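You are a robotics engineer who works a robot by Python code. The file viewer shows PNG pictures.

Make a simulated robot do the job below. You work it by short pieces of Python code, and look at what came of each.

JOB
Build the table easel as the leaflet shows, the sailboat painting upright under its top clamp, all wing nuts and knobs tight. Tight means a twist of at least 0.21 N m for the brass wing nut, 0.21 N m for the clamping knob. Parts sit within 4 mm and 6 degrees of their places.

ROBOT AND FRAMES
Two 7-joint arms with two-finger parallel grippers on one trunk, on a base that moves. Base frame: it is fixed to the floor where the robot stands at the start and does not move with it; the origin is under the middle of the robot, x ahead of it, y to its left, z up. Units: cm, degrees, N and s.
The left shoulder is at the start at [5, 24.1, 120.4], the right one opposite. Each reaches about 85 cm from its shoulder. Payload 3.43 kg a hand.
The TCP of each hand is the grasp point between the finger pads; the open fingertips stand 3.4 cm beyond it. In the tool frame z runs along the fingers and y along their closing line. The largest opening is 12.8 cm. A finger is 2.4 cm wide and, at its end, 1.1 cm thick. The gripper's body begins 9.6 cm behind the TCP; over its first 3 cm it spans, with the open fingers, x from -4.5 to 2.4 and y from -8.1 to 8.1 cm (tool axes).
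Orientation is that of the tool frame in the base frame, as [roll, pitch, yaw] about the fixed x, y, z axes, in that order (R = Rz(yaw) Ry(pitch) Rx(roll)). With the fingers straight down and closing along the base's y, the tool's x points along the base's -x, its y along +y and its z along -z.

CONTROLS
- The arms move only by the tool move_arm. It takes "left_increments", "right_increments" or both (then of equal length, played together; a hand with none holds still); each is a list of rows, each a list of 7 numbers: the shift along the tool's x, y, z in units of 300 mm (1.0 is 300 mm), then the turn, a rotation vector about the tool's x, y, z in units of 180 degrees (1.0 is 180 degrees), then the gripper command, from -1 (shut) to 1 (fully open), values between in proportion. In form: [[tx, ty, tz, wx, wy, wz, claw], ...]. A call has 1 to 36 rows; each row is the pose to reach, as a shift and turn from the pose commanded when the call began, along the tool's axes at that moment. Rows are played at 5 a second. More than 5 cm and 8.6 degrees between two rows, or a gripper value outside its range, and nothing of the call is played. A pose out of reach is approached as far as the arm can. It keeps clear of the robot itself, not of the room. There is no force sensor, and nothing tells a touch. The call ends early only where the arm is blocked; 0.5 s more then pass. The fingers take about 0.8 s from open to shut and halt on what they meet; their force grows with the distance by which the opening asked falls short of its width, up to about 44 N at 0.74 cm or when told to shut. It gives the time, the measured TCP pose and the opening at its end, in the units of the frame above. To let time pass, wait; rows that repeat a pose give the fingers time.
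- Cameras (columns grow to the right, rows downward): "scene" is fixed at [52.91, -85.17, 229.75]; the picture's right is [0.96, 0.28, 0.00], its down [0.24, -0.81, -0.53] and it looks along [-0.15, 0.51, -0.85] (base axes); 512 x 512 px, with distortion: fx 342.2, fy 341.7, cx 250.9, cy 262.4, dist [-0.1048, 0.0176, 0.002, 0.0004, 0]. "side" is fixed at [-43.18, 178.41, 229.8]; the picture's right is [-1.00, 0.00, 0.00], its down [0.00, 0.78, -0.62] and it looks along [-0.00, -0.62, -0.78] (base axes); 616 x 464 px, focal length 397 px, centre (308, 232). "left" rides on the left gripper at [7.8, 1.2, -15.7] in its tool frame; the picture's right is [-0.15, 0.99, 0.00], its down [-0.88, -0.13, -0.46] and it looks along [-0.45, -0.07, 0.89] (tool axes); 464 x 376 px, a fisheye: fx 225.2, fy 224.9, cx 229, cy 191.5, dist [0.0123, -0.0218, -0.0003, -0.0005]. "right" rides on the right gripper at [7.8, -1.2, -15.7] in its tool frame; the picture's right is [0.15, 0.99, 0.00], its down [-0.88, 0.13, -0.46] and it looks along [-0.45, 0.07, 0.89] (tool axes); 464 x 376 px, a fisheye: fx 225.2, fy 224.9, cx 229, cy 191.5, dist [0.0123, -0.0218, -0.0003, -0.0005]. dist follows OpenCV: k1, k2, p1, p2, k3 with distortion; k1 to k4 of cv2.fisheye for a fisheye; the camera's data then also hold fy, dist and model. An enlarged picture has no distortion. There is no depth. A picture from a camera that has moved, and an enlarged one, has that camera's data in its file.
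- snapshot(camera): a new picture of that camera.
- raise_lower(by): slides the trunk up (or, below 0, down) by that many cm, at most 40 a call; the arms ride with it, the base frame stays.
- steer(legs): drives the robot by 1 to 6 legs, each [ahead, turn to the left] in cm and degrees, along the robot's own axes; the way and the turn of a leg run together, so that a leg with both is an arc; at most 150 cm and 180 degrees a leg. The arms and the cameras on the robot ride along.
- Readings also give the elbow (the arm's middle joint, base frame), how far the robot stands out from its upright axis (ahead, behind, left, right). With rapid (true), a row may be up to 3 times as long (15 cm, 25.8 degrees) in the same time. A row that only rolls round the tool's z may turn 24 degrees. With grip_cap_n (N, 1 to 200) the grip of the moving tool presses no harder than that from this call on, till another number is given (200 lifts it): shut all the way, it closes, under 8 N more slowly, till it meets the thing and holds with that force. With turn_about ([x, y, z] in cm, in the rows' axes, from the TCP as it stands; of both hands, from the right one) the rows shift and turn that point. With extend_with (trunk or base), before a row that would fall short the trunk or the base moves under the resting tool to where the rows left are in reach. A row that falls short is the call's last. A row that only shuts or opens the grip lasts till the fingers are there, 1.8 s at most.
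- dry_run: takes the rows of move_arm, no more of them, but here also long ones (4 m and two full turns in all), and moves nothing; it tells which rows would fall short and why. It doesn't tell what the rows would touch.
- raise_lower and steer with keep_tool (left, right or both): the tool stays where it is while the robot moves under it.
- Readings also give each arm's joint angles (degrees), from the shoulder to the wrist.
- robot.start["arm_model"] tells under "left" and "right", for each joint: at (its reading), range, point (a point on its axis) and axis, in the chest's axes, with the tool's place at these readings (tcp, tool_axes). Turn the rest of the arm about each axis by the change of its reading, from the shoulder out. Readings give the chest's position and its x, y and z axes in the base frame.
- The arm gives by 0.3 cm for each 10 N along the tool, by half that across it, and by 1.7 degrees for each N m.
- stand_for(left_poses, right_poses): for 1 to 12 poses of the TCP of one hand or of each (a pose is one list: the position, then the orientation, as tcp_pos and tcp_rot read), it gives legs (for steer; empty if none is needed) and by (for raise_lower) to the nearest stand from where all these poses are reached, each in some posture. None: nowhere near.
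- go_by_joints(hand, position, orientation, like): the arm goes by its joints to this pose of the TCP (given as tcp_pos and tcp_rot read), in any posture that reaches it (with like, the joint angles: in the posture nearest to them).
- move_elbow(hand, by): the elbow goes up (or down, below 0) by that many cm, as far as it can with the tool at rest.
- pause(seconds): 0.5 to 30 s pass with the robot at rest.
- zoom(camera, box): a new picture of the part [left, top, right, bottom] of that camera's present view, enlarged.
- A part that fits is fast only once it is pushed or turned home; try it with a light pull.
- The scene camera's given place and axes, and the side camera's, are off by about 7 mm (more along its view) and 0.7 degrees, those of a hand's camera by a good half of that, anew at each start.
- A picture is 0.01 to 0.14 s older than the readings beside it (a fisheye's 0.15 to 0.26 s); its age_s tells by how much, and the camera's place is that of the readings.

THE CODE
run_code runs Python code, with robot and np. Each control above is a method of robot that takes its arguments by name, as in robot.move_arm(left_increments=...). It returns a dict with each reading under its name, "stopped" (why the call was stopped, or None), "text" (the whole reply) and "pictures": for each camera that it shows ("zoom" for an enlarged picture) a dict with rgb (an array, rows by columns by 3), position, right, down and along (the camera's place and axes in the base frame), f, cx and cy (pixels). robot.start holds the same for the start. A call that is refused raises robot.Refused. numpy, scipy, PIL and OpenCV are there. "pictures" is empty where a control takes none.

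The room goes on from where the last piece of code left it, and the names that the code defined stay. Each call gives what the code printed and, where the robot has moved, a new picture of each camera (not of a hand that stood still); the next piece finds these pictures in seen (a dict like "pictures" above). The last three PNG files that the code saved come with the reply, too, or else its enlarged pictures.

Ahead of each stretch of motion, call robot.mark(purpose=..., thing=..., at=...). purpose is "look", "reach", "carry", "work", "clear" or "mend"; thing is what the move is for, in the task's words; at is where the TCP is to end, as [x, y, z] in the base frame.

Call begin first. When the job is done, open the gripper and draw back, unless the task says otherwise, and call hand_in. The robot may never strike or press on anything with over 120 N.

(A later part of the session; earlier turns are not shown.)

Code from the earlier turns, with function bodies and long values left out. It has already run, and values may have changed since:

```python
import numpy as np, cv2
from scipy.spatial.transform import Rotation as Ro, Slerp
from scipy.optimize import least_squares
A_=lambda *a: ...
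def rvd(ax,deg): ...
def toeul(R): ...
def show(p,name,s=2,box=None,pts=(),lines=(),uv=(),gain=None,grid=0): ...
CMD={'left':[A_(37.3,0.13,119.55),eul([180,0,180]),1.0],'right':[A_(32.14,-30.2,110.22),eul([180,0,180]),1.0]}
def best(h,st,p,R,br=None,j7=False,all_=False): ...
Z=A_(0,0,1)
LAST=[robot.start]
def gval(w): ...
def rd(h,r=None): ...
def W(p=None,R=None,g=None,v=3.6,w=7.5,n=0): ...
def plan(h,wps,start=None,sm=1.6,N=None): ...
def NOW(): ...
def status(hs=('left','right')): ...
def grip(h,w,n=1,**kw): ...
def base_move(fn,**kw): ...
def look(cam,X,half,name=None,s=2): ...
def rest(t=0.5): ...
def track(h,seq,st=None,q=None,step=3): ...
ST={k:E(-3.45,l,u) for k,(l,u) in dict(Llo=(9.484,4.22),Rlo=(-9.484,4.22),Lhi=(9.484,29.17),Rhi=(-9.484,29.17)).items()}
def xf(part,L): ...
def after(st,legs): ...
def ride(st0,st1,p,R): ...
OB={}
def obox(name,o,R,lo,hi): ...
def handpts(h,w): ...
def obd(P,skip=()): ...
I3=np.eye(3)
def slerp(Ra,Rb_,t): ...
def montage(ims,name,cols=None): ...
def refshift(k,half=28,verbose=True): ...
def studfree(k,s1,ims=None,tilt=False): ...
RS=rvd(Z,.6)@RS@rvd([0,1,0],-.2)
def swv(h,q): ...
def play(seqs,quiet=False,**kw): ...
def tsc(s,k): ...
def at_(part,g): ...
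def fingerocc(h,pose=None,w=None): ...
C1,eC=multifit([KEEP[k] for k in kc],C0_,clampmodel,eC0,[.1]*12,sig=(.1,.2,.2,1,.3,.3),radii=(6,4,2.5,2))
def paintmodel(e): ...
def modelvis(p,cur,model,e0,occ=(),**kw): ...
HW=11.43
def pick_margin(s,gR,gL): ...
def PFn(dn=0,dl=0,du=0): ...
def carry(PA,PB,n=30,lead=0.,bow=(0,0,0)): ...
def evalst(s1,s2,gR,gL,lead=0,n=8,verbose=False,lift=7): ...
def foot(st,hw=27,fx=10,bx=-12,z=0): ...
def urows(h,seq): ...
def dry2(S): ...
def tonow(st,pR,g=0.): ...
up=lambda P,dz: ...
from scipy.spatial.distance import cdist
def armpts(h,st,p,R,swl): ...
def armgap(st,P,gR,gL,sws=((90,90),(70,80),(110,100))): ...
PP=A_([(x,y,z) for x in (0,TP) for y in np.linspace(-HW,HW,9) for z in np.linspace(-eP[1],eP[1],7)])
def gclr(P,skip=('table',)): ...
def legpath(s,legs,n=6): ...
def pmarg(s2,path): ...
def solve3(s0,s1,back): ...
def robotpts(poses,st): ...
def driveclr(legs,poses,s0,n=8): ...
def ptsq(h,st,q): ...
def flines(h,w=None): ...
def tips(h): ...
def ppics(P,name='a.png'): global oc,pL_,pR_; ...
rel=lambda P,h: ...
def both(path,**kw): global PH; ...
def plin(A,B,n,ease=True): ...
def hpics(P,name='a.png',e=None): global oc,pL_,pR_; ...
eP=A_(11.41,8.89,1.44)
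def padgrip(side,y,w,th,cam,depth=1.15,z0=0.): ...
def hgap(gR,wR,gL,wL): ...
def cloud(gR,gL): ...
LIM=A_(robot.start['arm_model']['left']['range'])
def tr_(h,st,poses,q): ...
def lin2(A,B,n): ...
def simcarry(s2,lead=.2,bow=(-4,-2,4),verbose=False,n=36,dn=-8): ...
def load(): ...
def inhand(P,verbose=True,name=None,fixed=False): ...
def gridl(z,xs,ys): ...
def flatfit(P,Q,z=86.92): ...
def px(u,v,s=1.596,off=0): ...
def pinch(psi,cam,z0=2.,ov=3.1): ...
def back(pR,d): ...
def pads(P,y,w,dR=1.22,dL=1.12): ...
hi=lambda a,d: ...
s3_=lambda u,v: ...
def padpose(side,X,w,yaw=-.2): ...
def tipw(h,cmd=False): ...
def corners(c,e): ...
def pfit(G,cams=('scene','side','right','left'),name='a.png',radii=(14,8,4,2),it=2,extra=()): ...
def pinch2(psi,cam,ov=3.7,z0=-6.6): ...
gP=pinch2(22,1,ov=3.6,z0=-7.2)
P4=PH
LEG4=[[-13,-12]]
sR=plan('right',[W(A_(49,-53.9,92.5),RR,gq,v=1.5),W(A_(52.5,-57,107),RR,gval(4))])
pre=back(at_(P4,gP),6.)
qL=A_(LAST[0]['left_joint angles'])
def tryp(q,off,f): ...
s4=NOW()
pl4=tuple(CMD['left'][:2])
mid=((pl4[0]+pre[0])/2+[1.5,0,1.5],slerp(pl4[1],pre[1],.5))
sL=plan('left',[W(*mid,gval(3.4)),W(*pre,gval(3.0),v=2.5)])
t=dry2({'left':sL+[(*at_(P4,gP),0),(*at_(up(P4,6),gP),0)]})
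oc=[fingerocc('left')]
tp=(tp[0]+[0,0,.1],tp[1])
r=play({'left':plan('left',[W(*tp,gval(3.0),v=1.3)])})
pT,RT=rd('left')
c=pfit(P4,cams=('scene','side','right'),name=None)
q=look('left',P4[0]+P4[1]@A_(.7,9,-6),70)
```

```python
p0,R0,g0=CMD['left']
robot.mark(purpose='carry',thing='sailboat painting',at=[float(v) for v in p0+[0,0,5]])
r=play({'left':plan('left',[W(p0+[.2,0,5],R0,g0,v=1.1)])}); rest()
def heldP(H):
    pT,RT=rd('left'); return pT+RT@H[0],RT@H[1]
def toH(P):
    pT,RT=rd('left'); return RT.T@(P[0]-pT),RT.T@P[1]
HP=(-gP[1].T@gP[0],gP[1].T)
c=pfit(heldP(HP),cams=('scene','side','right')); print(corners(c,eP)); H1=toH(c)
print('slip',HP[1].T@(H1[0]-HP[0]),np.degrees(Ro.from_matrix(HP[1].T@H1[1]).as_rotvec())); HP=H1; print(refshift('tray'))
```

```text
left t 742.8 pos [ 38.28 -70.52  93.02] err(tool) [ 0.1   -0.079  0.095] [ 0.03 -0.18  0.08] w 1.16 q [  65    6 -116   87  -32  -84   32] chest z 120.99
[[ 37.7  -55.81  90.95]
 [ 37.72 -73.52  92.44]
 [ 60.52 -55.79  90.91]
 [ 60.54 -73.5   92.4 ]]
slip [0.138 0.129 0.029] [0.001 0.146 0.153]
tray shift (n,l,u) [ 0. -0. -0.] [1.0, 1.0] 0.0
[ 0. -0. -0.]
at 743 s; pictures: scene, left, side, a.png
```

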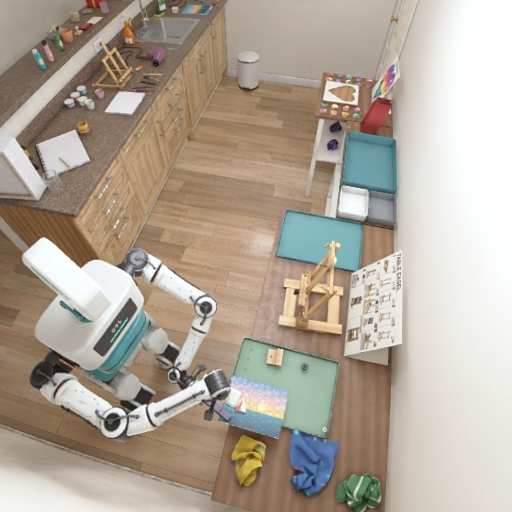

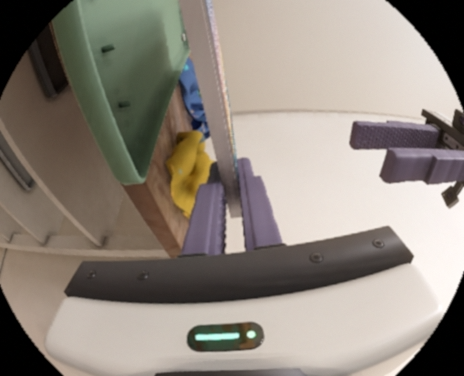

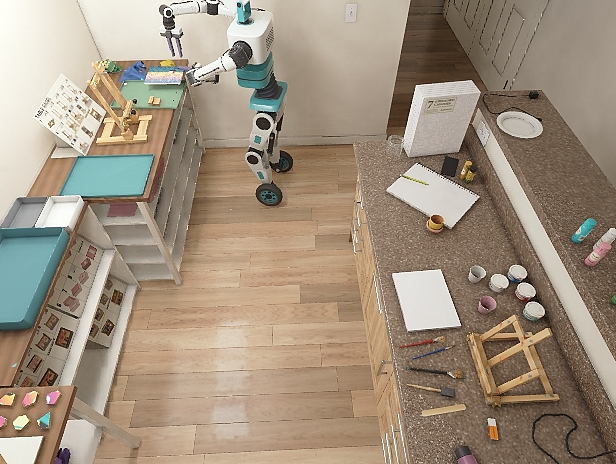

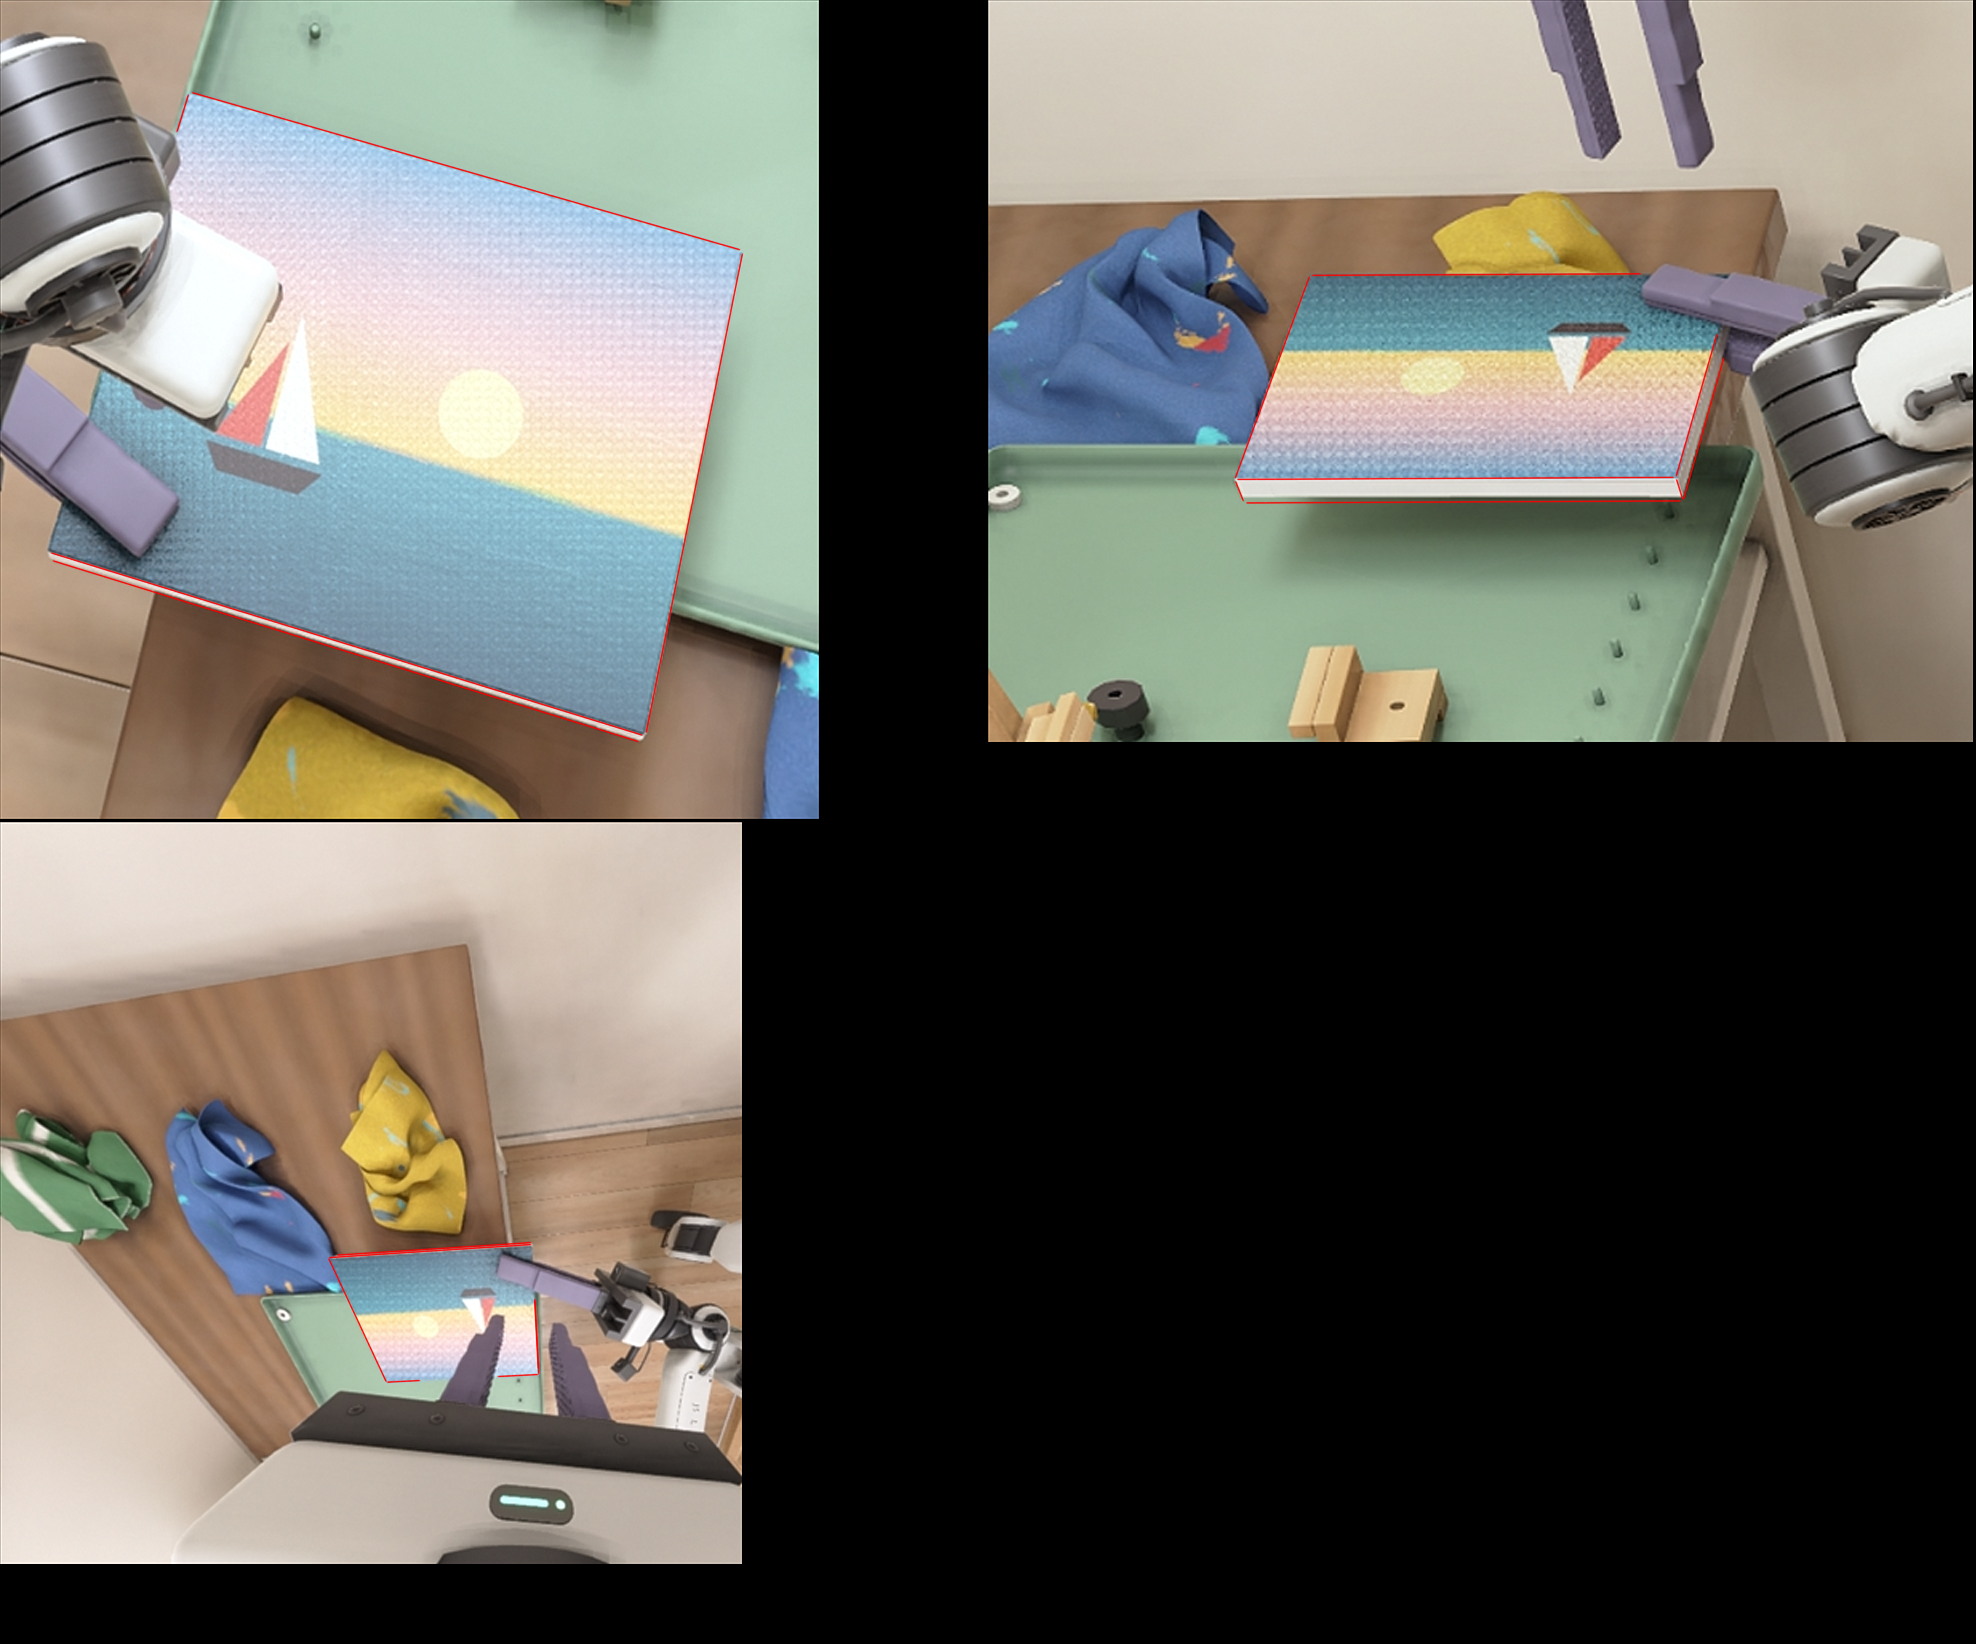

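```python
del OB['paint']; s4=NOW(); gH=(-HP[1].T@HP[0],HP[1].T)
for y in (-30,-34,-38,-42,-46):
    print(y,[(x,[int(round(min(tsc((x,y,h,120.8),'Chi'),99))) for h in (10,20,30,40,50)]) for x in (-8,-3,2,7)])
PPH=PP@HP[1].T+HP[0]
def simleft(s5,park,dn=-9,bow=(0,0,0),lead=0,verbose=False):
    PA=(CMD['left'][0]+CMD['left'][1]@HP[0],CMD['left'][1]@HP[1]); PB=ride(s5,s4,*PFn(dn,0,1.3))
    path=carry(PA,PB,30,lead,bow); seq=[(*at_(P,gH),-1.) for P in path]
    C=rvd(Z,s4[2]); pk=(A_(s4[0],s4[1],0)+C@A_(park),CMD['right'][1]); sR=[(*x,CMD['right'][2]) for x in lin2(CMD['right'][:2],pk,10)]; sR+=[sR[-1]]*20
    TL_=track('left',seq,s4)[:,:7]; TR_=track('right',sR,s4)[:,:7]; gap=99; ob=(99,'')
    for i in range(0,30,2):
        A,pA,RA=ptsq('right',s4,TR_[i]); B,pB,RB=ptsq('left',s4,TL_[i]); hr=np.vstack(list(handpts('right',4).values()))@RA.T+pA; X=np.vstack([np.vstack(list(handpts('left',1.2).values())),PPH])@RB.T+pB
        g=min(cdist(A,X).min()-5.5,cdist(hr,X).min(),cdist(A,B).min()-11); gap=min(gap,g); o=obd(X); ob=min(ob,o)
        if verbose: print(i,'gap %.1f'%g,'%.1f %s'%o,TL_[i].round())
    T2=track('left',[(*at_(P,gH),-1.) for P in lin2(PFn(dn,0,1.3),PFn(0,0,1.3),4)+[PFn()]],s5,TL_[-1])[:,:7]; T=np.vstack([TL_,T2]); mg=np.minimum(T-LIM[:,0],LIM[:,1]-T)
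    A,pA,RA=ptsq('right',s4,TR_[-1]); B,pB,RB=ptsq('left',s4,TL_[-1])
    return seq,sR[:10],dict(gap=round(float(gap),1),ob=ob,m=round(float(mg.min())),j=int(mg.min(0).argmin()+1),step=round(float(np.abs(np.diff(T,axis=0)).max())),end=T[-1].round(),wall=round(float(A[:,1].min()-6),1)),(A,pA,RA,B,pB,RB)
for s5 in [(4,-30,0),(8,-34,5),(10,-36,10)]:
    for bow in ((0,0,0),(0,6,2),(0,10,0)):
        print(s5,bow,simleft((*s5,120.8),(44,-10,105),bow=bow)[2])
```

```text
-30 [(-8, [17, 25, 24, 19, 15]), (-3, [17, 21, 22, 17, 8]), (2, [14, 18, 21, 15, 7]), (7, [10, 12, 15, 12, 4])]
-34 [(-8, [10, 22, 24, 19, 15]), (-3, [11, 18, 22, 17, 13]), (2, [9, 14, 17, 16, 13]), (7, [5, 9, 14, 16, 12])]
-38 [(-8, [2, 16, 24, 20, 15]), (-3, [4, 15, 19, 17, 13]), (2, [3, 10, 15, 17, 13]), (7, [0, 6, 9, 13, 13])]
-42 [(-8, [-9, 8, 20, 23, 15]), (-3, [-5, 8, 16, 18, 14]), (2, [-4, 6, 11, 16, 14]), (7, [-6, 2, 7, 12, 14])]
-46 [(-8, [-99, -2, 15, 22, 18]), (-3, [-17, 0, 13, 18, 15]), (2, [-13, 0, 9, 13, 15]), (7, [-14, -3, 4, 8, 12])]
(4, -30, 0) (0, 0, 0) {'gap': 4.6, 'ob': (np.float64(3.0666093380777615), 'tray'), 'm': 1, 'j': 3, 'step': 24, 'end': array([ 108.,   47., -146.,   64., -163.,  -78.,   75.]), 'wall': -104.2}
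(4, -30, 0) (0, 6, 2) {'gap': 5.1, 'ob': (np.float64(3.1855888120310425), 'tray'), 'm': 1, 'j': 3, 'step': 30, 'end': array([ 108.,   47., -146.,   64., -163.,  -78.,   75.]), 'wall': -104.2}
(4, -30, 0) (0, 10, 0) {'gap': 5.5, 'ob': (np.float64(3.0651626553901963), 'tray'), 'm': 1, 'j': 3, 'step': 27, 'end': array([ 108.,   47., -146.,   64., -163.,  -78.,   75.]), 'wall': -104.2}
(8, -34, 5) (0, 0, 0) {'gap': 4.8, 'ob': (np.float64(3.0658972362311636), 'tray'), 'm': 1, 'j': 3, 'step': 24, 'end': array([ 108.,   46., -146.,   64., -163.,  -82.,   73.]), 'wall': -104.2}
(8, -34, 5) (0, 6, 2) {'gap': 5.3, 'ob': (np.float64(3.185594145589789), 'tray'), 'm': 1, 'j': 3, 'step': 32, 'end': array([ 108.,   46., -146.,   64., -163.,  -82.,   73.]), 'wall': -104.2}
(8, -34, 5) (0, 10, 0) {'gap': 5.7, 'ob': (np.float64(3.065168929308598), 'tray'), 'm': 1, 'j': 3, 'step': 27, 'end': array([ 108.,   46., -146.,   64., -163.,  -82.,   73.]), 'wall': -104.2}
(10, -36, 10) (0, 0, 0) {'gap': 2.6, 'ob': (np.float64(3.066040928474524), 'tray'), 'm': 1, 'j': 3, 'step': 23, 'end': array([ 106.,   41., -146.,   59., -163.,  -86.,   73.]), 'wall': -104.2}
(10, -36, 10) (0, 6, 2) {'gap': 3.2, 'ob': (np.float64(3.1855965290631474), 'tray'), 'm': 1, 'j': 3, 'step': 30, 'end': array([ 106.,   41., -146.,   59., -163.,  -86.,   73.]), 'wall': -104.2}
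(10, -36, 10) (0, 10, 0) {'gap': 3.5, 'ob': (np.float64(3.065171765911856), 'tray'), 'm': 1, 'j': 3, 'step': 26, 'end': array([ 106.,   41., -146.,   59., -163.,  -86.,   73.]), 'wall': -104.2}
at 743 s; pictures: none, as the robot has not moved
```

```python
s5=(8,-34,5,120.8); qL=A_(LAST[0]['left_joint angles']); tgt=at_(PFn(-9,0,1.3),gH)
q,sw,B,sc,El=best('left',s5,*tgt,j7=True,all_=True)
for i in np.where((B==1)&(sw>=40)&(sw<=110))[0]: print(sw[i],q[i].round(),round(float(sc[i]),1))
A,pA,RA=ptsq('right',s4,LAST[0]['right_joint angles']); hr=np.vstack(list(handpts('right',4).values()))@RA.T+pA; HL=np.vstack(list(handpts('left',1.2).values()))
def jrows(h,q0,q1,st,n,tgt=None,g=-1.,off=(0,0,0)):
    ts=[(lambda t:t*t*(3-2*t)*.6+.4*t)(i/n) for i in range(0,n+1)]; P=[ptsq(h,st,q0+(q1-q0)*t)[1:] for t in ts]
    d0=CMD[h][0]-P[0][0]; D0=CMD[h][1]@P[0][1].T; d1=(tgt[0]-P[-1][0]) if tgt else 0; D1=(tgt[1]@P[-1][1].T) if tgt else I3
    return [(p+d0*(1-t)+d1*t+A_(off)*4*t*(1-t),slerp(D0,D1,t)@R,g) for (p,R),t in zip(P,ts)][1:]
for sw_ in (60,80):
    qg=q[np.where((B==1)&(sw==sw_))[0][0]]; seq=jrows('left',qL,qg,s4,30,ride(s5,s4,*tgt)); T=track('left',seq,s4)[:,:7]
    for i in list(range(0,30,3))+[29]:
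        p,R,_=seq[i]; X=np.vstack([HL,PPH])@R.T+p; Bp=ptsq('left',s4,T[i])[0]
        print(i,p.round(),'gap %.1f'%min(cdist(A,X).min()-5.5,cdist(hr,X).min(),cdist(A,Bp).min()-11),'%.1f %s'%obd(X),'paint z %.0f..%.0f'%((PPH@R.T+p)[:,2].min(),(PPH@R.T+p)[:,2].max()),T[i].round())
    T2=track('left',[(*at_(P,gH),-1.) for P in lin2(PFn(-9,0,1.3),PFn(0,0,1.3),4)+[PFn()]],s5,T[-1])[:,:7]; print(T2[-1].round())
```

```text
40.0 [ 29.  45.  -2.  90. -62. 102. -52.] 12.8
50.0 [ 30.  52. -10.  90. -56.  96. -55.] 18.9
60.0 [ 33.  59. -19.  90. -49.  90. -60.] 24.6
70.0 [ 39.  65. -32.  90. -42.  85. -65.] 29.7
80.0 [ 51.  70. -51.  90. -34.  81. -71.] 34.2
90.0 [ 72.  73. -77.  90. -26.  77. -77.] 37.8
100.0 [  96.   73. -108.   90.  -17.   75.  -84.] 38.9
110.0 [ 115.   70. -133.   90.   -8.   73.  -91.] 13.9
0 [ 38. -71.  93.] gap 5.9 2.7 tray paint z 91..94 [  66.    6. -116.   87.  -31.  -83.   32.]
3 [ 39. -72.  92.] gap 3.9 2.6 tray paint z 90..93 [  69.    8. -117.   88.  -28.  -74.   31.]
6 [ 41. -73.  93.] gap 1.9 2.7 tray paint z 89..94 [  73.   11. -119.   88.  -27.  -62.   31.]
9 [ 42. -73.  94.] gap 0.1 0.5 tray paint z 91..97 [  79.   15. -121.   88.  -35.  -49.   35.]
12 [ 43. -71.  97.] gap 0.5 2.3 tray paint z 95..101 [  83.   23. -122.   89.  -55.  -37.   45.]
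15 [ 43. -66. 100.] gap 0.8 4.4 tray paint z 98..109 [  89.   32. -126.   89.  -89.  -33.   64.]
18 [ 41. -60. 103.] gap 1.6 7.2 tray paint z 100..116 [  99.   38. -137.   89. -115.  -43.   77.]
21 [ 39. -53. 105.] gap 0.1 10.3 tray paint z 102..121 [ 109.   45. -146.   89. -135.  -53.   79.]
24 [ 35. -47. 106.] gap -3.1 13.4 tray paint z 103..122 [ 114.   55. -146.   90. -158.  -60.   82.]
27 [ 32. -41. 106.] gap 0.2 16.1 ledgeM paint z 103..122 [ 124.   61. -146.   90. -163.  -69.   81.]
29 [ 31. -39. 107.] gap 1.1 16.2 ledgeM paint z 103..121 [ 129.   64. -146.   90. -163.  -75.   80.]
[ 108.   46. -146.   64. -163.  -82.   73.]
0 [ 39. -71.  93.] gap 5.8 2.6 tray paint z 91..94 [  66.    7. -117.   87.  -31.  -83.   32.]
3 [ 40. -71.  92.] gap 4.1 1.7 tray paint z 89..93 [  69.    9. -118.   88.  -27.  -74.   29.]
6 [ 42. -70.  91.] gap 3.4 1.0 tray paint z 87..94 [  74.   13. -121.   88.  -26.  -62.   27.]
9 [ 44. -69.  91.] gap 3.1 0.0 tray paint z 87..96 [  80.   18. -125.   88.  -31.  -48.   28.]
12 [ 44. -67.  92.] gap 3.4 0.0 tray paint z 88..99 [  85.   25. -128.   89.  -49.  -33.   34.]
15 [ 44. -63.  95.] gap 7.0 1.1 tray paint z 92..104 [  88.   35. -127.   89.  -89.  -24.   57.]
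18 [ 42. -57.  98.] gap 6.9 4.5 tray paint z 95..110 [ 100.   39. -141.   89. -119.  -36.   76.]
21 [ 39. -51. 101.] gap 2.0 8.4 tray paint z 98..115 [ 108.   47. -146.   89. -142.  -47.   82.]
24 [ 36. -46. 104.] gap -1.1 12.6 tray paint z 101..119 [ 114.   56. -146.   90. -163.  -58.   84.]
27 [ 33. -41. 106.] gap -0.1 15.8 ledgeM paint z 103..121 [ 124.   61. -146.   90. -163.  -69.   81.]
29 [ 31. -39. 107.] gap 1.1 16.2 ledgeM paint z 103..121 [ 129.   64. -146.   90. -163.  -75.   80.]
[ 108.   46. -146.   64. -163.  -82.   73.]
at 743 s; pictures: none, as the robot has not moved
```

```python
C1=(C1[0]+[-5.28,-1.07,0],rvd(Z,-2.3)@C1[1]); obox('clamp',np.zeros(3),I3,A_(48.5,-46.8,85.3),A_(55.5,-38.8,89.5)); obox('k2',np.zeros(3),I3,A_(63.3,-44.8,85.3),A_(66.3,-41.8,87.9))
def sweep(X,s0,legs,n=10,rad=None):
    res={}
    for s in legpath(s0,legs,n):
        C=rvd(Z,s[2]-s0[2])
        for k,P in X.items():
            d,o=obd((P-[s0[0],s0[1],0])@C.T+[s[0],s[1],0]); d-=5.5*('arm' in k)
            if (k,o) not in res or d<res[(k,o)]: res[(k,o)]=round(float(d),1)
    return {k:v for k,v in res.items() if v<12}
def cloudq(st,qL,qR,wR=4,held=True):
    A,pA,RA=ptsq('right',st,qR); B,pB,RB=ptsq('left',st,qL)
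    X={'Rarm':A,'Larm':B,'R':np.vstack(list(handpts('right',wR).values()))@RA.T+pA,'L':HL@RB.T+pB}
    if held: X['paint']=PPH@RB.T+pB
    return X
qR=A_(LAST[0]['right_joint angles'])
for LEG5 in ([[-8,15],[0,57]],[[-10,10],[0,62]],[[-13,30],[0,42]]):
    print(LEG5,np.round(after(s4,LEG5),1),sweep(cloudq(s4,qL,qR),s4,LEG5))
LEG5=[[-10,10],[0,60]]; s45=after(s4,LEG5)
def solve2(s0,s1):
    f=lambda x:A_(after(s0,[[0,x[0]],[x[1],x[2]]])[:3])-A_(s1[:3]); x=least_squares(f,[0,35,-45]).x; return [[0.,float(x[0])],[float(x[1]),float(x[2])]]
print(solve2(s45,s5))
qg=q[np.where((B==1)&(sw==80))[0][0]]
for park in ((40,-28,101),(44,-26,101),(36,-30,101)):
    C=rvd(Z,s45[2]); st=ride(s4,s45,*CMD['right'][:2]); pk=(A_(s45[0],s45[1],0)+C@A_(park),st[1]); qRp=track('right',[(*x,0) for x in lin2(st,pk,10)],s45)[-1,:7]
    print(park,qRp.round(),sweep(cloudq(s45,qg,qRp),s45,solve2(s45,s5)))
    X=cloudq(s45,qg,qRp); print('   min gap in turn',min(min(cdist(X['Rarm'],Y['paint']).min()-5.5,cdist(X['R'],Y['paint']).min()) for t in np.linspace(0,1,11) for Y in [cloudq(s45,qL+(qg-qL)*t,qRp)]))
```

```text
[[-8, 15], [0, 57]] [-23.6 -54.5  61.  121. ] {('Larm', 'tray'): 6.6, ('L', 'tray'): 2.8, ('paint', 'tray'): 3.8, ('paint', 'clamp'): 1.4, ('paint', 'base'): 3.8, ('L', 'table'): 9.9, ('paint', 'table'): 6.8}
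[[-10, 10], [0, 62]] [-25.6 -53.9  61.  121. ] {('Larm', 'tray'): 6.9, ('L', 'tray'): 2.8, ('paint', 'tray'): 3.8, ('paint', 'clamp'): 1.4, ('paint', 'base'): 4.1, ('L', 'table'): 10.7, ('paint', 'table'): 6.8}
[[-13, 30], [0, 42]] [-28.5 -55.8  61.  121. ] {('Larm', 'tray'): 6.9, ('L', 'tray'): 2.8, ('paint', 'tray'): 3.8, ('paint', 'clamp'): 1.4, ('paint', 'base'): 5.8, ('paint', 'table'): 6.4}
[[0.0, -2.730301220660991], [40.39919697592312, -51.26969877933895]]
(40, -28, 101) [ 93.  63. -87. 117.  94. -95. -36.] {('R', 'tray'): 10.5, ('R', 'clamp'): 8.4, ('paint', 'ledgeM'): 10.8, ('L', 'ledgeM'): 5.7, ('Larm', 'upL'): 11.6, ('paint', 'stChi'): 6.2}
   min gap in turn 22.528883132030675
(44, -26, 101) [ 93.  55. -87. 108.  93. -94. -37.] {('R', 'tray'): 10.5, ('R', 'clamp'): 8.1, ('paint', 'ledgeM'): 10.8, ('L', 'ledgeM'): 5.7, ('Larm', 'upL'): 11.6, ('paint', 'stChi'): 6.2}
   min gap in turn 19.189630715074042
(36, -30, 101) [ 93.  72. -86. 125.  95. -95. -36.] {('R', 'tray'): 10.5, ('R', 'clamp'): 10.2, ('paint', 'ledgeM'): 10.8, ('L', 'ledgeM'): 5.7, ('Larm', 'upL'): 11.6, ('paint', 'stChi'): 6.2}
   min gap in turn 25.50041471433683
at 743 s; pictures: none, as the robot has not moved
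```

```python
p0,R0,g0=CMD['left']; LEG5=[[-10,10],[0,57.5]]
robot.mark(purpose='carry',thing='sailboat painting',at=[float(v) for v in ride(s4,after(s4,LEG5),p0+[0,0,2],R0)[0]])
r=play({'left':plan('left',[W(p0+[0,0,2],R0,g0,v=1.2)])},quiet=True)
base_move(robot.steer,legs=LEG5); s45=NOW()
C=rvd(Z,s45[2]); pk=A_(s45[0],s45[1],0)+C@A_(42,-27,101)
sR=plan('right',[W(pk,CMD['right'][1],CMD['right'][2])]); print(dry2({'right':sR}))
robot.mark(purpose='clear',thing='sailboat painting',at=[float(v) for v in pk])
r=play({'right':sR}); rest()
c=pfit(heldP(HP),cams=('scene','side')); H1=toH(c); print('slip',HP[1].T@(H1[0]-HP[0]),np.degrees(Ro.from_matrix(HP[1].T@H1[1]).as_rotvec())); status(['left'])
```

```text
None [-25.85, -53.85, 55.7] [-26.01, -53.93, 120.97] [62.1, 28.0, 32.4, 30.6]
every row is in reach
right t 751.1 pos [ 19.77 -34.59 100.93] err(tool) [-0.078  0.225  0.071] [ 0.1 -0.1  0.2] w 3.96 q [ 92  60 -86 113  94 -95 -36] chest z 121.1
slip [ 0.022  0.084 -0.35 ] [ 0.118 -0.227 -0.051]
left t 751.6 pos [  9.61 -10.33  94.95] err(tool) [-0.005 -0.031  0.006] [-0.22  0.2   0.01] w 1.16 q [  67    7 -116   90  -30  -85   31] chest z 121.1
at 752 s; pictures: scene, right, left, side, a.png
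```

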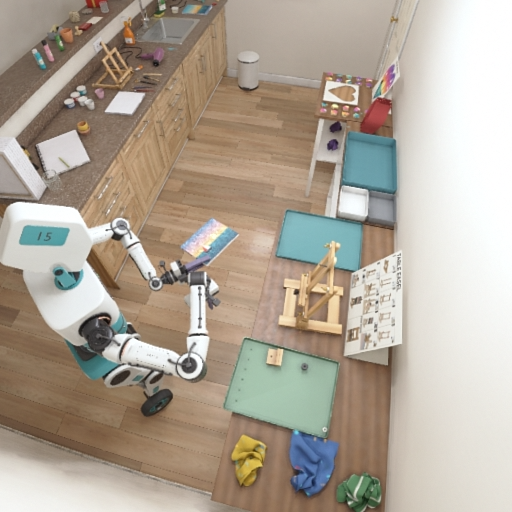

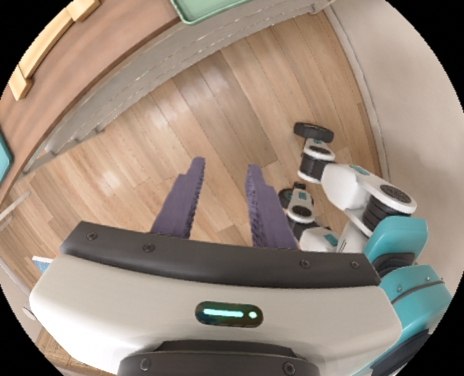

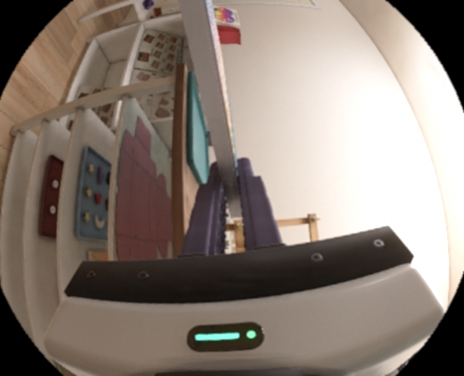

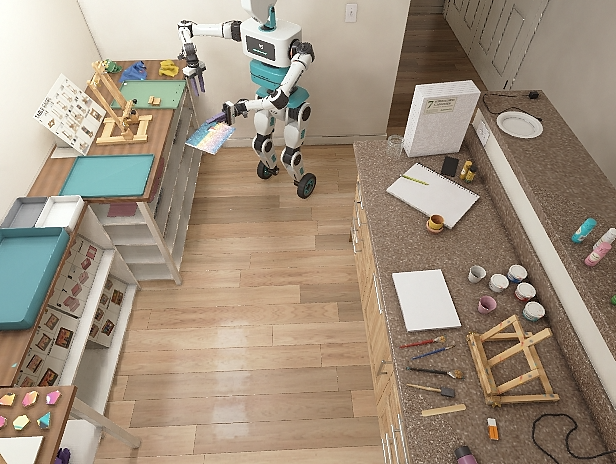

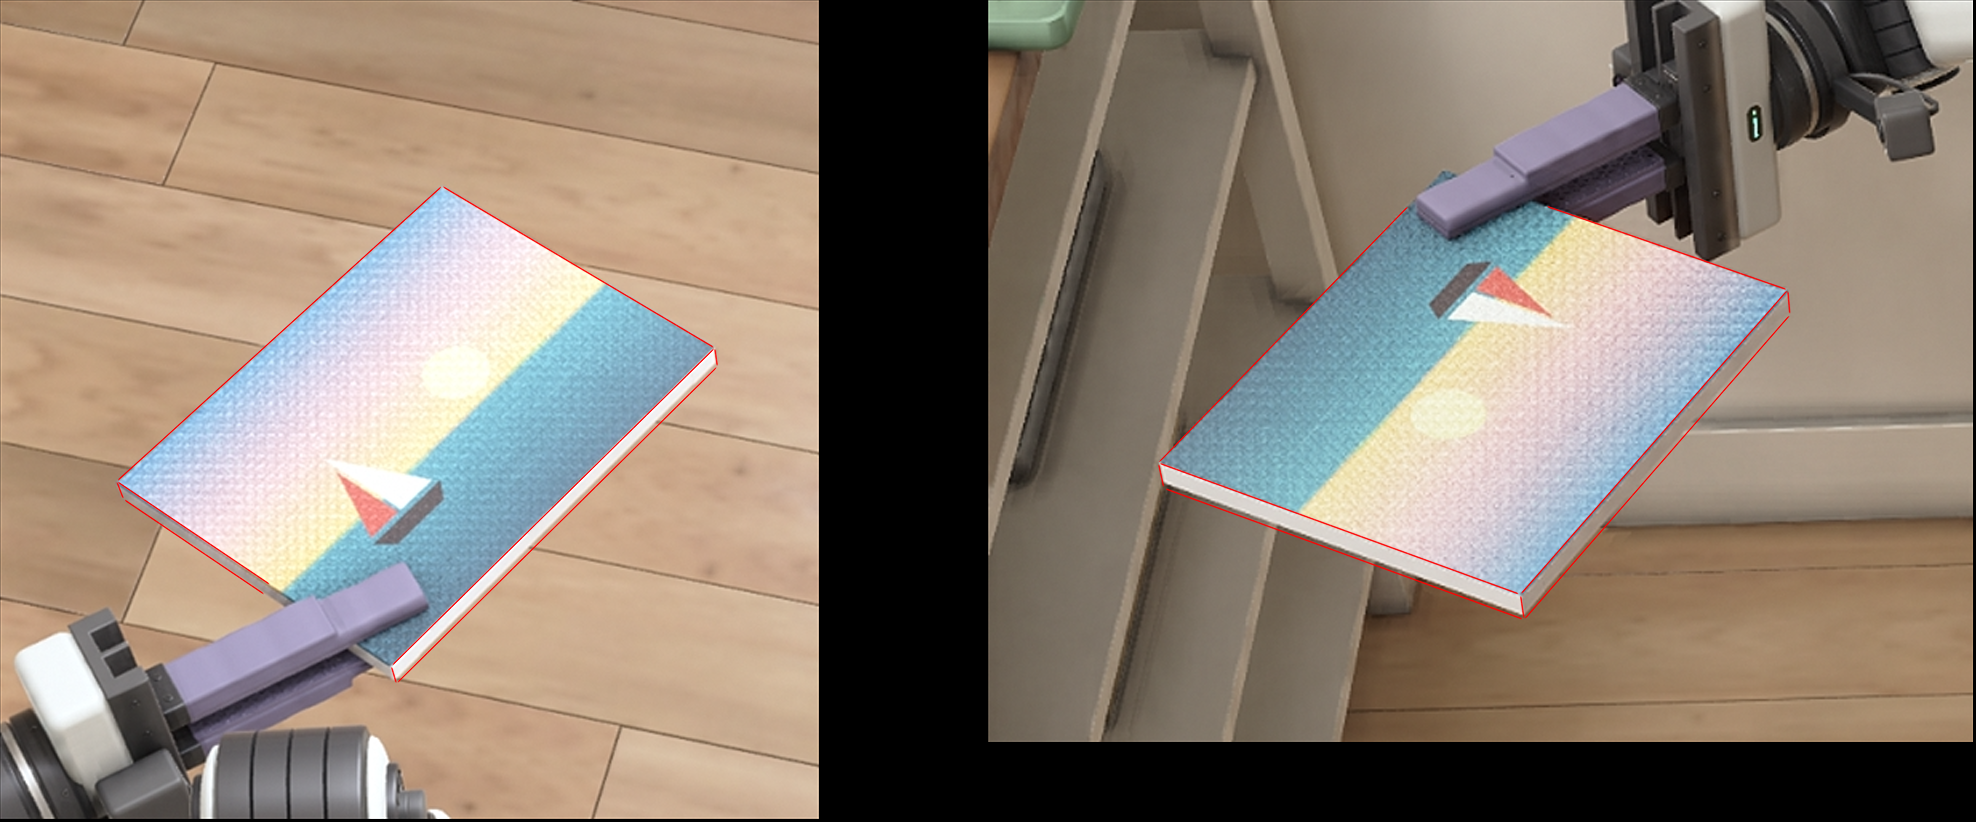

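```python
s45=NOW(); tg=ride(s5,s45,*tgt); qL=A_(LAST[0]['left_joint angles']); qR=A_(LAST[0]['right_joint angles']); XR=cloudq(s45,qL,qR)
for t in np.linspace(0,1,6):
    Y=cloudq(s45,qL+(qg-qL)*t,qR); pc=(Y['paint']-[s45[0],s45[1],0])@rvd(Z,s45[2])
    print(round(t,1),'ahead %.0f..%.0f'%(pc[:,0].min(),pc[:,0].max()),'right arm %.0f'%min(cdist(XR['Rarm'],Y['paint']).min()-5.5,cdist(XR['R'],Y['paint']).min()),'own arm %.0f'%(cdist(Y['Larm'][:24],Y['paint']).min()-5.5),'%.0f %s'%obd(np.vstack([Y['paint'],Y['L']])))
robot.mark(purpose='carry',thing='sailboat painting',at=[float(v) for v in tg[0]])
r=robot.go_by_joints(hand='left',position=[float(v) for v in tg[0]],orientation=[float(v) for v in toeul(tg[1])],like=[float(v) for v in qg]); LAST[0]=r; print(r['stopped']); CMD['left']=[tg[0],tg[1],-1.]; rest(); status(['left','right'])
c=pfit(heldP(HP),cams=('scene','side')); H1=toH(c); print('slip',HP[1].T@(H1[0]-HP[0]),np.degrees(Ro.from_matrix(HP[1].T@H1[1]).as_rotvec()))
```

```text
0.0 ahead 53..78 right arm 21 own arm 15 19 table
0.2 ahead 59..84 right arm 24 own arm 19 12 table
0.4 ahead 60..87 right arm 27 own arm 23 11 table
0.6 ahead 57..84 right arm 28 own arm 25 17 table
0.8 ahead 51..70 right arm 21 own arm 23 29 table
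1.0 ahead 42..47 right arm 24 own arm 19 46 table
None
left t 756.5 pos [-22.33  -4.41 106.43] err(tool) [-0.067 -0.123 -0.036] [ 0.15 -0.23  0.09] w 1.16 q [ 51  69 -50  90 -35  81 -70] chest z 120.98
right t 756.5 pos [ 19.75 -34.54 100.93] err(tool) [-0.123  0.196  0.071] [ 0.1 -0.   0.1] w 3.96 q [ 92  60 -86 113  94 -95 -36] chest z 120.98
slip [ 0.024  0.011 -0.178] [-0.274  0.256 -0.9  ]
at 756 s; pictures: scene, left, side, a.png
```

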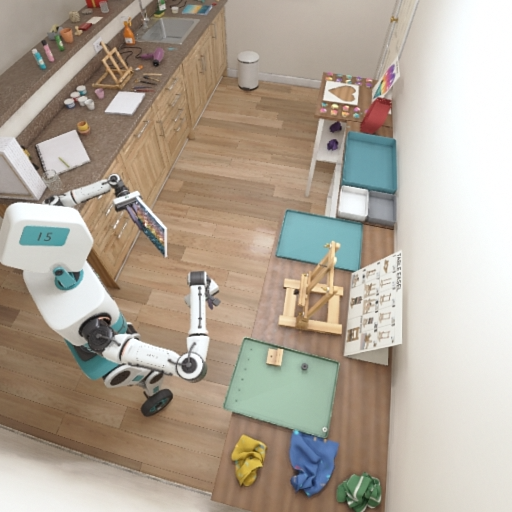

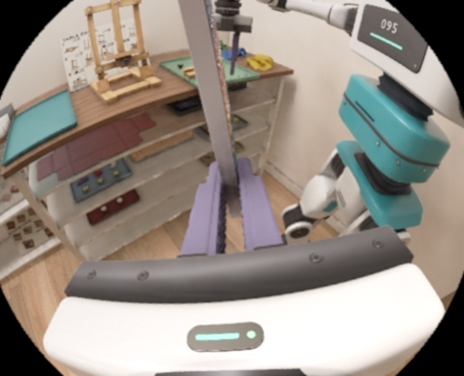

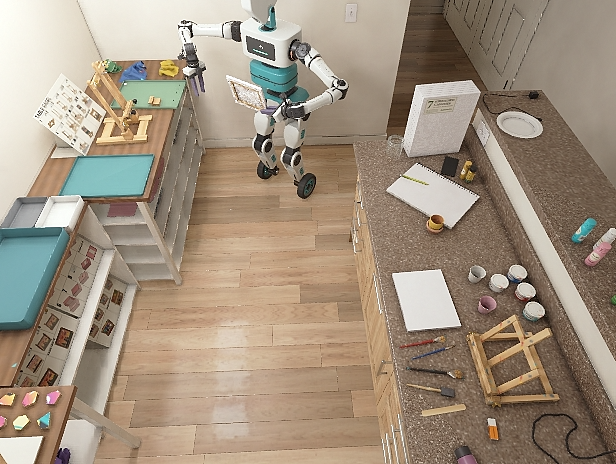

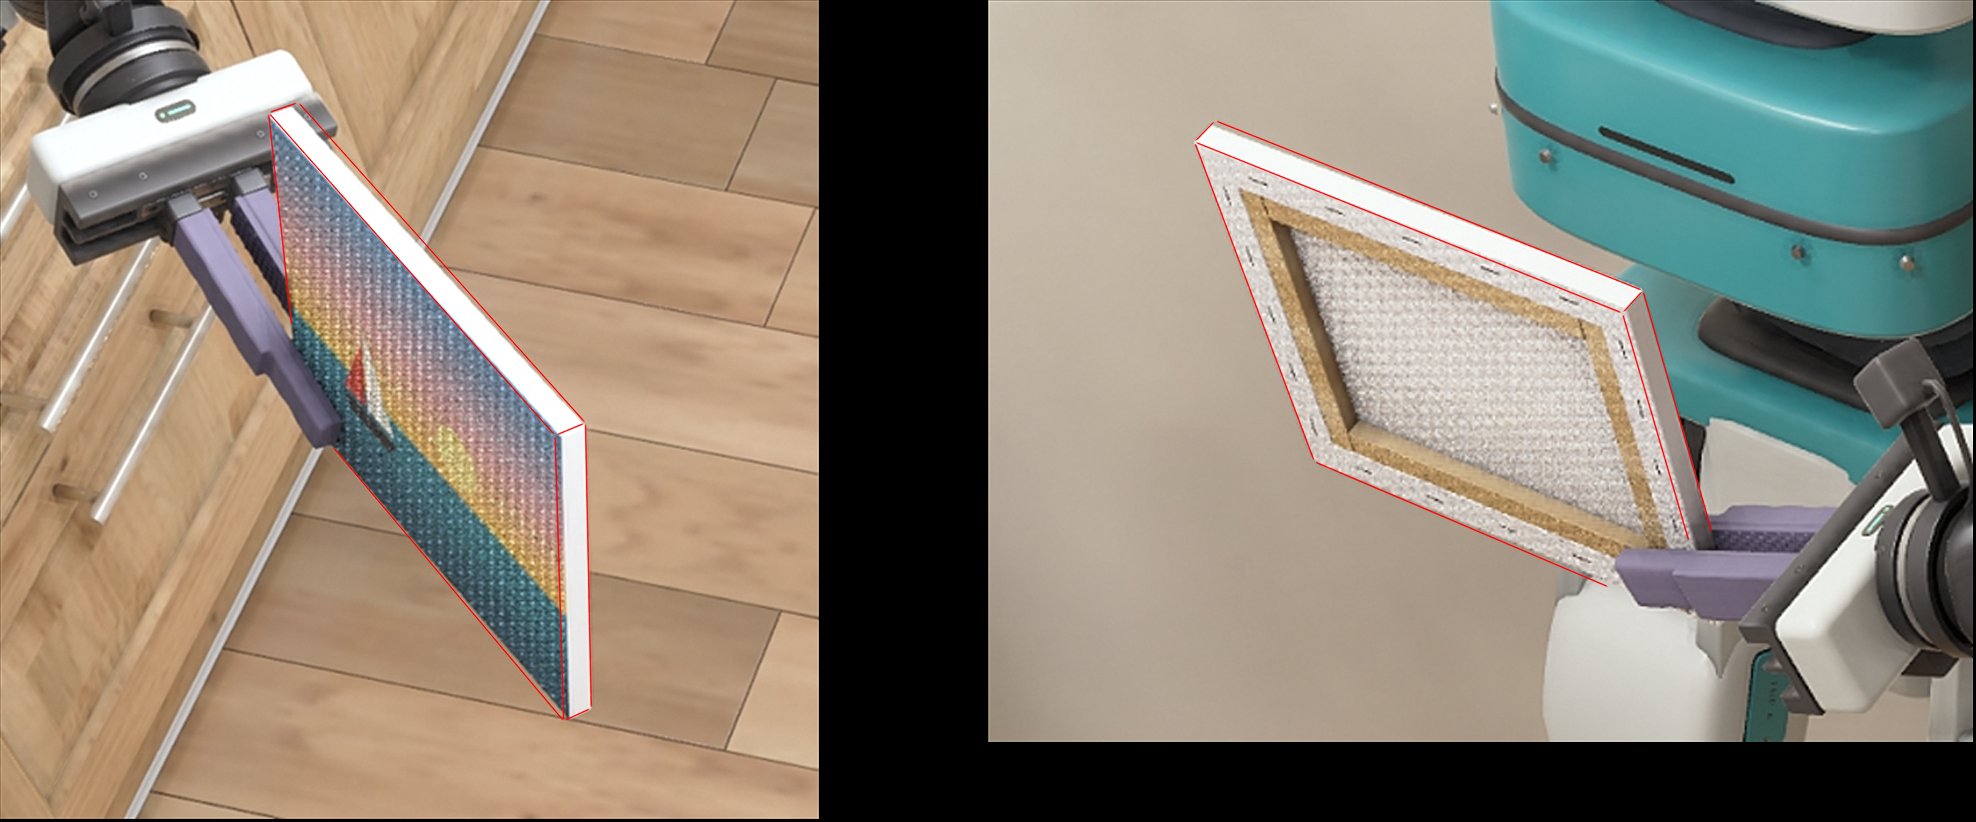

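```python
ims=[]; studfree('Chi',2.5,ims); print(refshift('Ctop'),refshift('Llow')); print(RS.T@(ST['Chi']-ST['Clo']))
s45=NOW(); legs=solve2(s45,s5); print(legs)
print(sweep(cloudq(s45,A_(LAST[0]['left_joint angles']),A_(LAST[0]['right_joint angles'])),s45,legs))
if abs(legs[0][1])<3:
    f=lambda x:A_(after(s45,[[x[0],x[1]]])[:3])-A_(s5[:3]); x=least_squares(lambda x:f(x)*[1,1,.5],[40,-50]).x; legs=[[float(x[0]),float(x[1])]]; print(legs,after(s45,legs))
    print(sweep(cloudq(s45,A_(LAST[0]['left_joint angles']),A_(LAST[0]['right_joint angles'])),s45,legs))
montage(ims,'a.png')
```

```text
Chi moved [0.069 0.013 0.005]
Ctop shift (n,l,u) [-0.022  0.     0.005] [0.99, 0.98] 0.1
Llow shift (n,l,u) [-0.005  0.014 -0.004] [0.99, 0.99] 0.1
[-0.022  0.     0.005] [-0.005  0.014 -0.004]
[ 0.147 -0.019 24.899]
[[0.0, -0.01718335582383087], [40.62661655065416, -50.68281664417618]]
{('R', 'tray'): 10.5, ('R', 'clamp'): 8.2, ('paint', 'ledgeM'): 10.6, ('L', 'ledgeM'): 5.4, ('Larm', 'upL'): 11.3, ('paint', 'stChi'): 6.1}
[[40.62781806197123, -50.70550064495999]] (np.float64(7.997974902786673), np.float64(-33.99654101290773), 4.994499355040013, 120.98)
{('R', 'tray'): 10.5, ('R', 'clamp'): 8.2, ('paint', 'ledgeM'): 10.6, ('L', 'ledgeM'): 5.4, ('Larm', 'upL'): 11.3, ('paint', 'stChi'): 6.1}
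at 756 s; pictures: a.png
```

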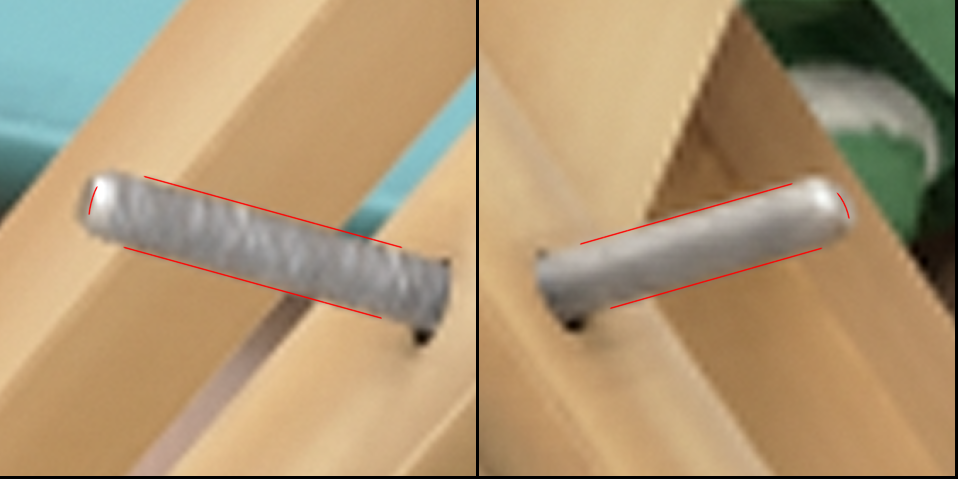

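```python
robot.mark(purpose='carry',thing='sailboat painting',at=[float(v) for v in tgt[0]])
base_move(robot.steer,legs=legs); rest(); s5=NOW(); status(['left','right'])
c=pfit(heldP(HP),cams=('scene','side')); H1=toH(c); print('slip',HP[1].T@(H1[0]-HP[0]),np.degrees(Ro.from_matrix(HP[1].T@H1[1]).as_rotvec()))
def rep(c,t=1.44):
    print('face centre (n l u)',(RS.T@(c[0]-ST['Clo'])).round(2),'turn',np.degrees(Ro.from_matrix(RS.T@c[1]).as_rotvec()).round(2),'back corners',[(RS.T@(c[0]+c[1]@A_(t,a*HW,b*eP[1])-ST['Clo'])).round(2).tolist() for b in (-1,1) for a in (1,-1)])
rep(c)
```

```text
None [8.26, -33.29, 6.3] [8.42, -33.22, 120.91] [51.0, 28.0, 58.8, 56.2]
left t 759.9 pos [ 48.52  -3.96 106.55] err(tool) [ 0.025 -0.025 -0.007] [-0.09 -0.02  0.04] w 1.16 q [ 51  69 -50  90 -35  81 -70] chest z 120.91
right t 759.9 pos [ 52.68 -55.51 101.  ] err(tool) [ 0.001 -0.01  -0.02 ] [0. 0. 0.] w 3.96 q [ 92  60 -86 113  94 -95 -36] chest z 120.91
slip [ 0.114  0.155 -0.308] [ 0.074 -0.041 -0.01 ]
face centre (n l u) [-7.06  1.62 13.28] turn [ 0.   -0.19  0.96] back corners [[-5.79, 13.07, 4.4], [-5.4, -9.78, 4.4], [-5.85, 13.07, 22.18], [-5.46, -9.79, 22.18]]
at 760 s; pictures: scene, right, left, side, a.png
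```

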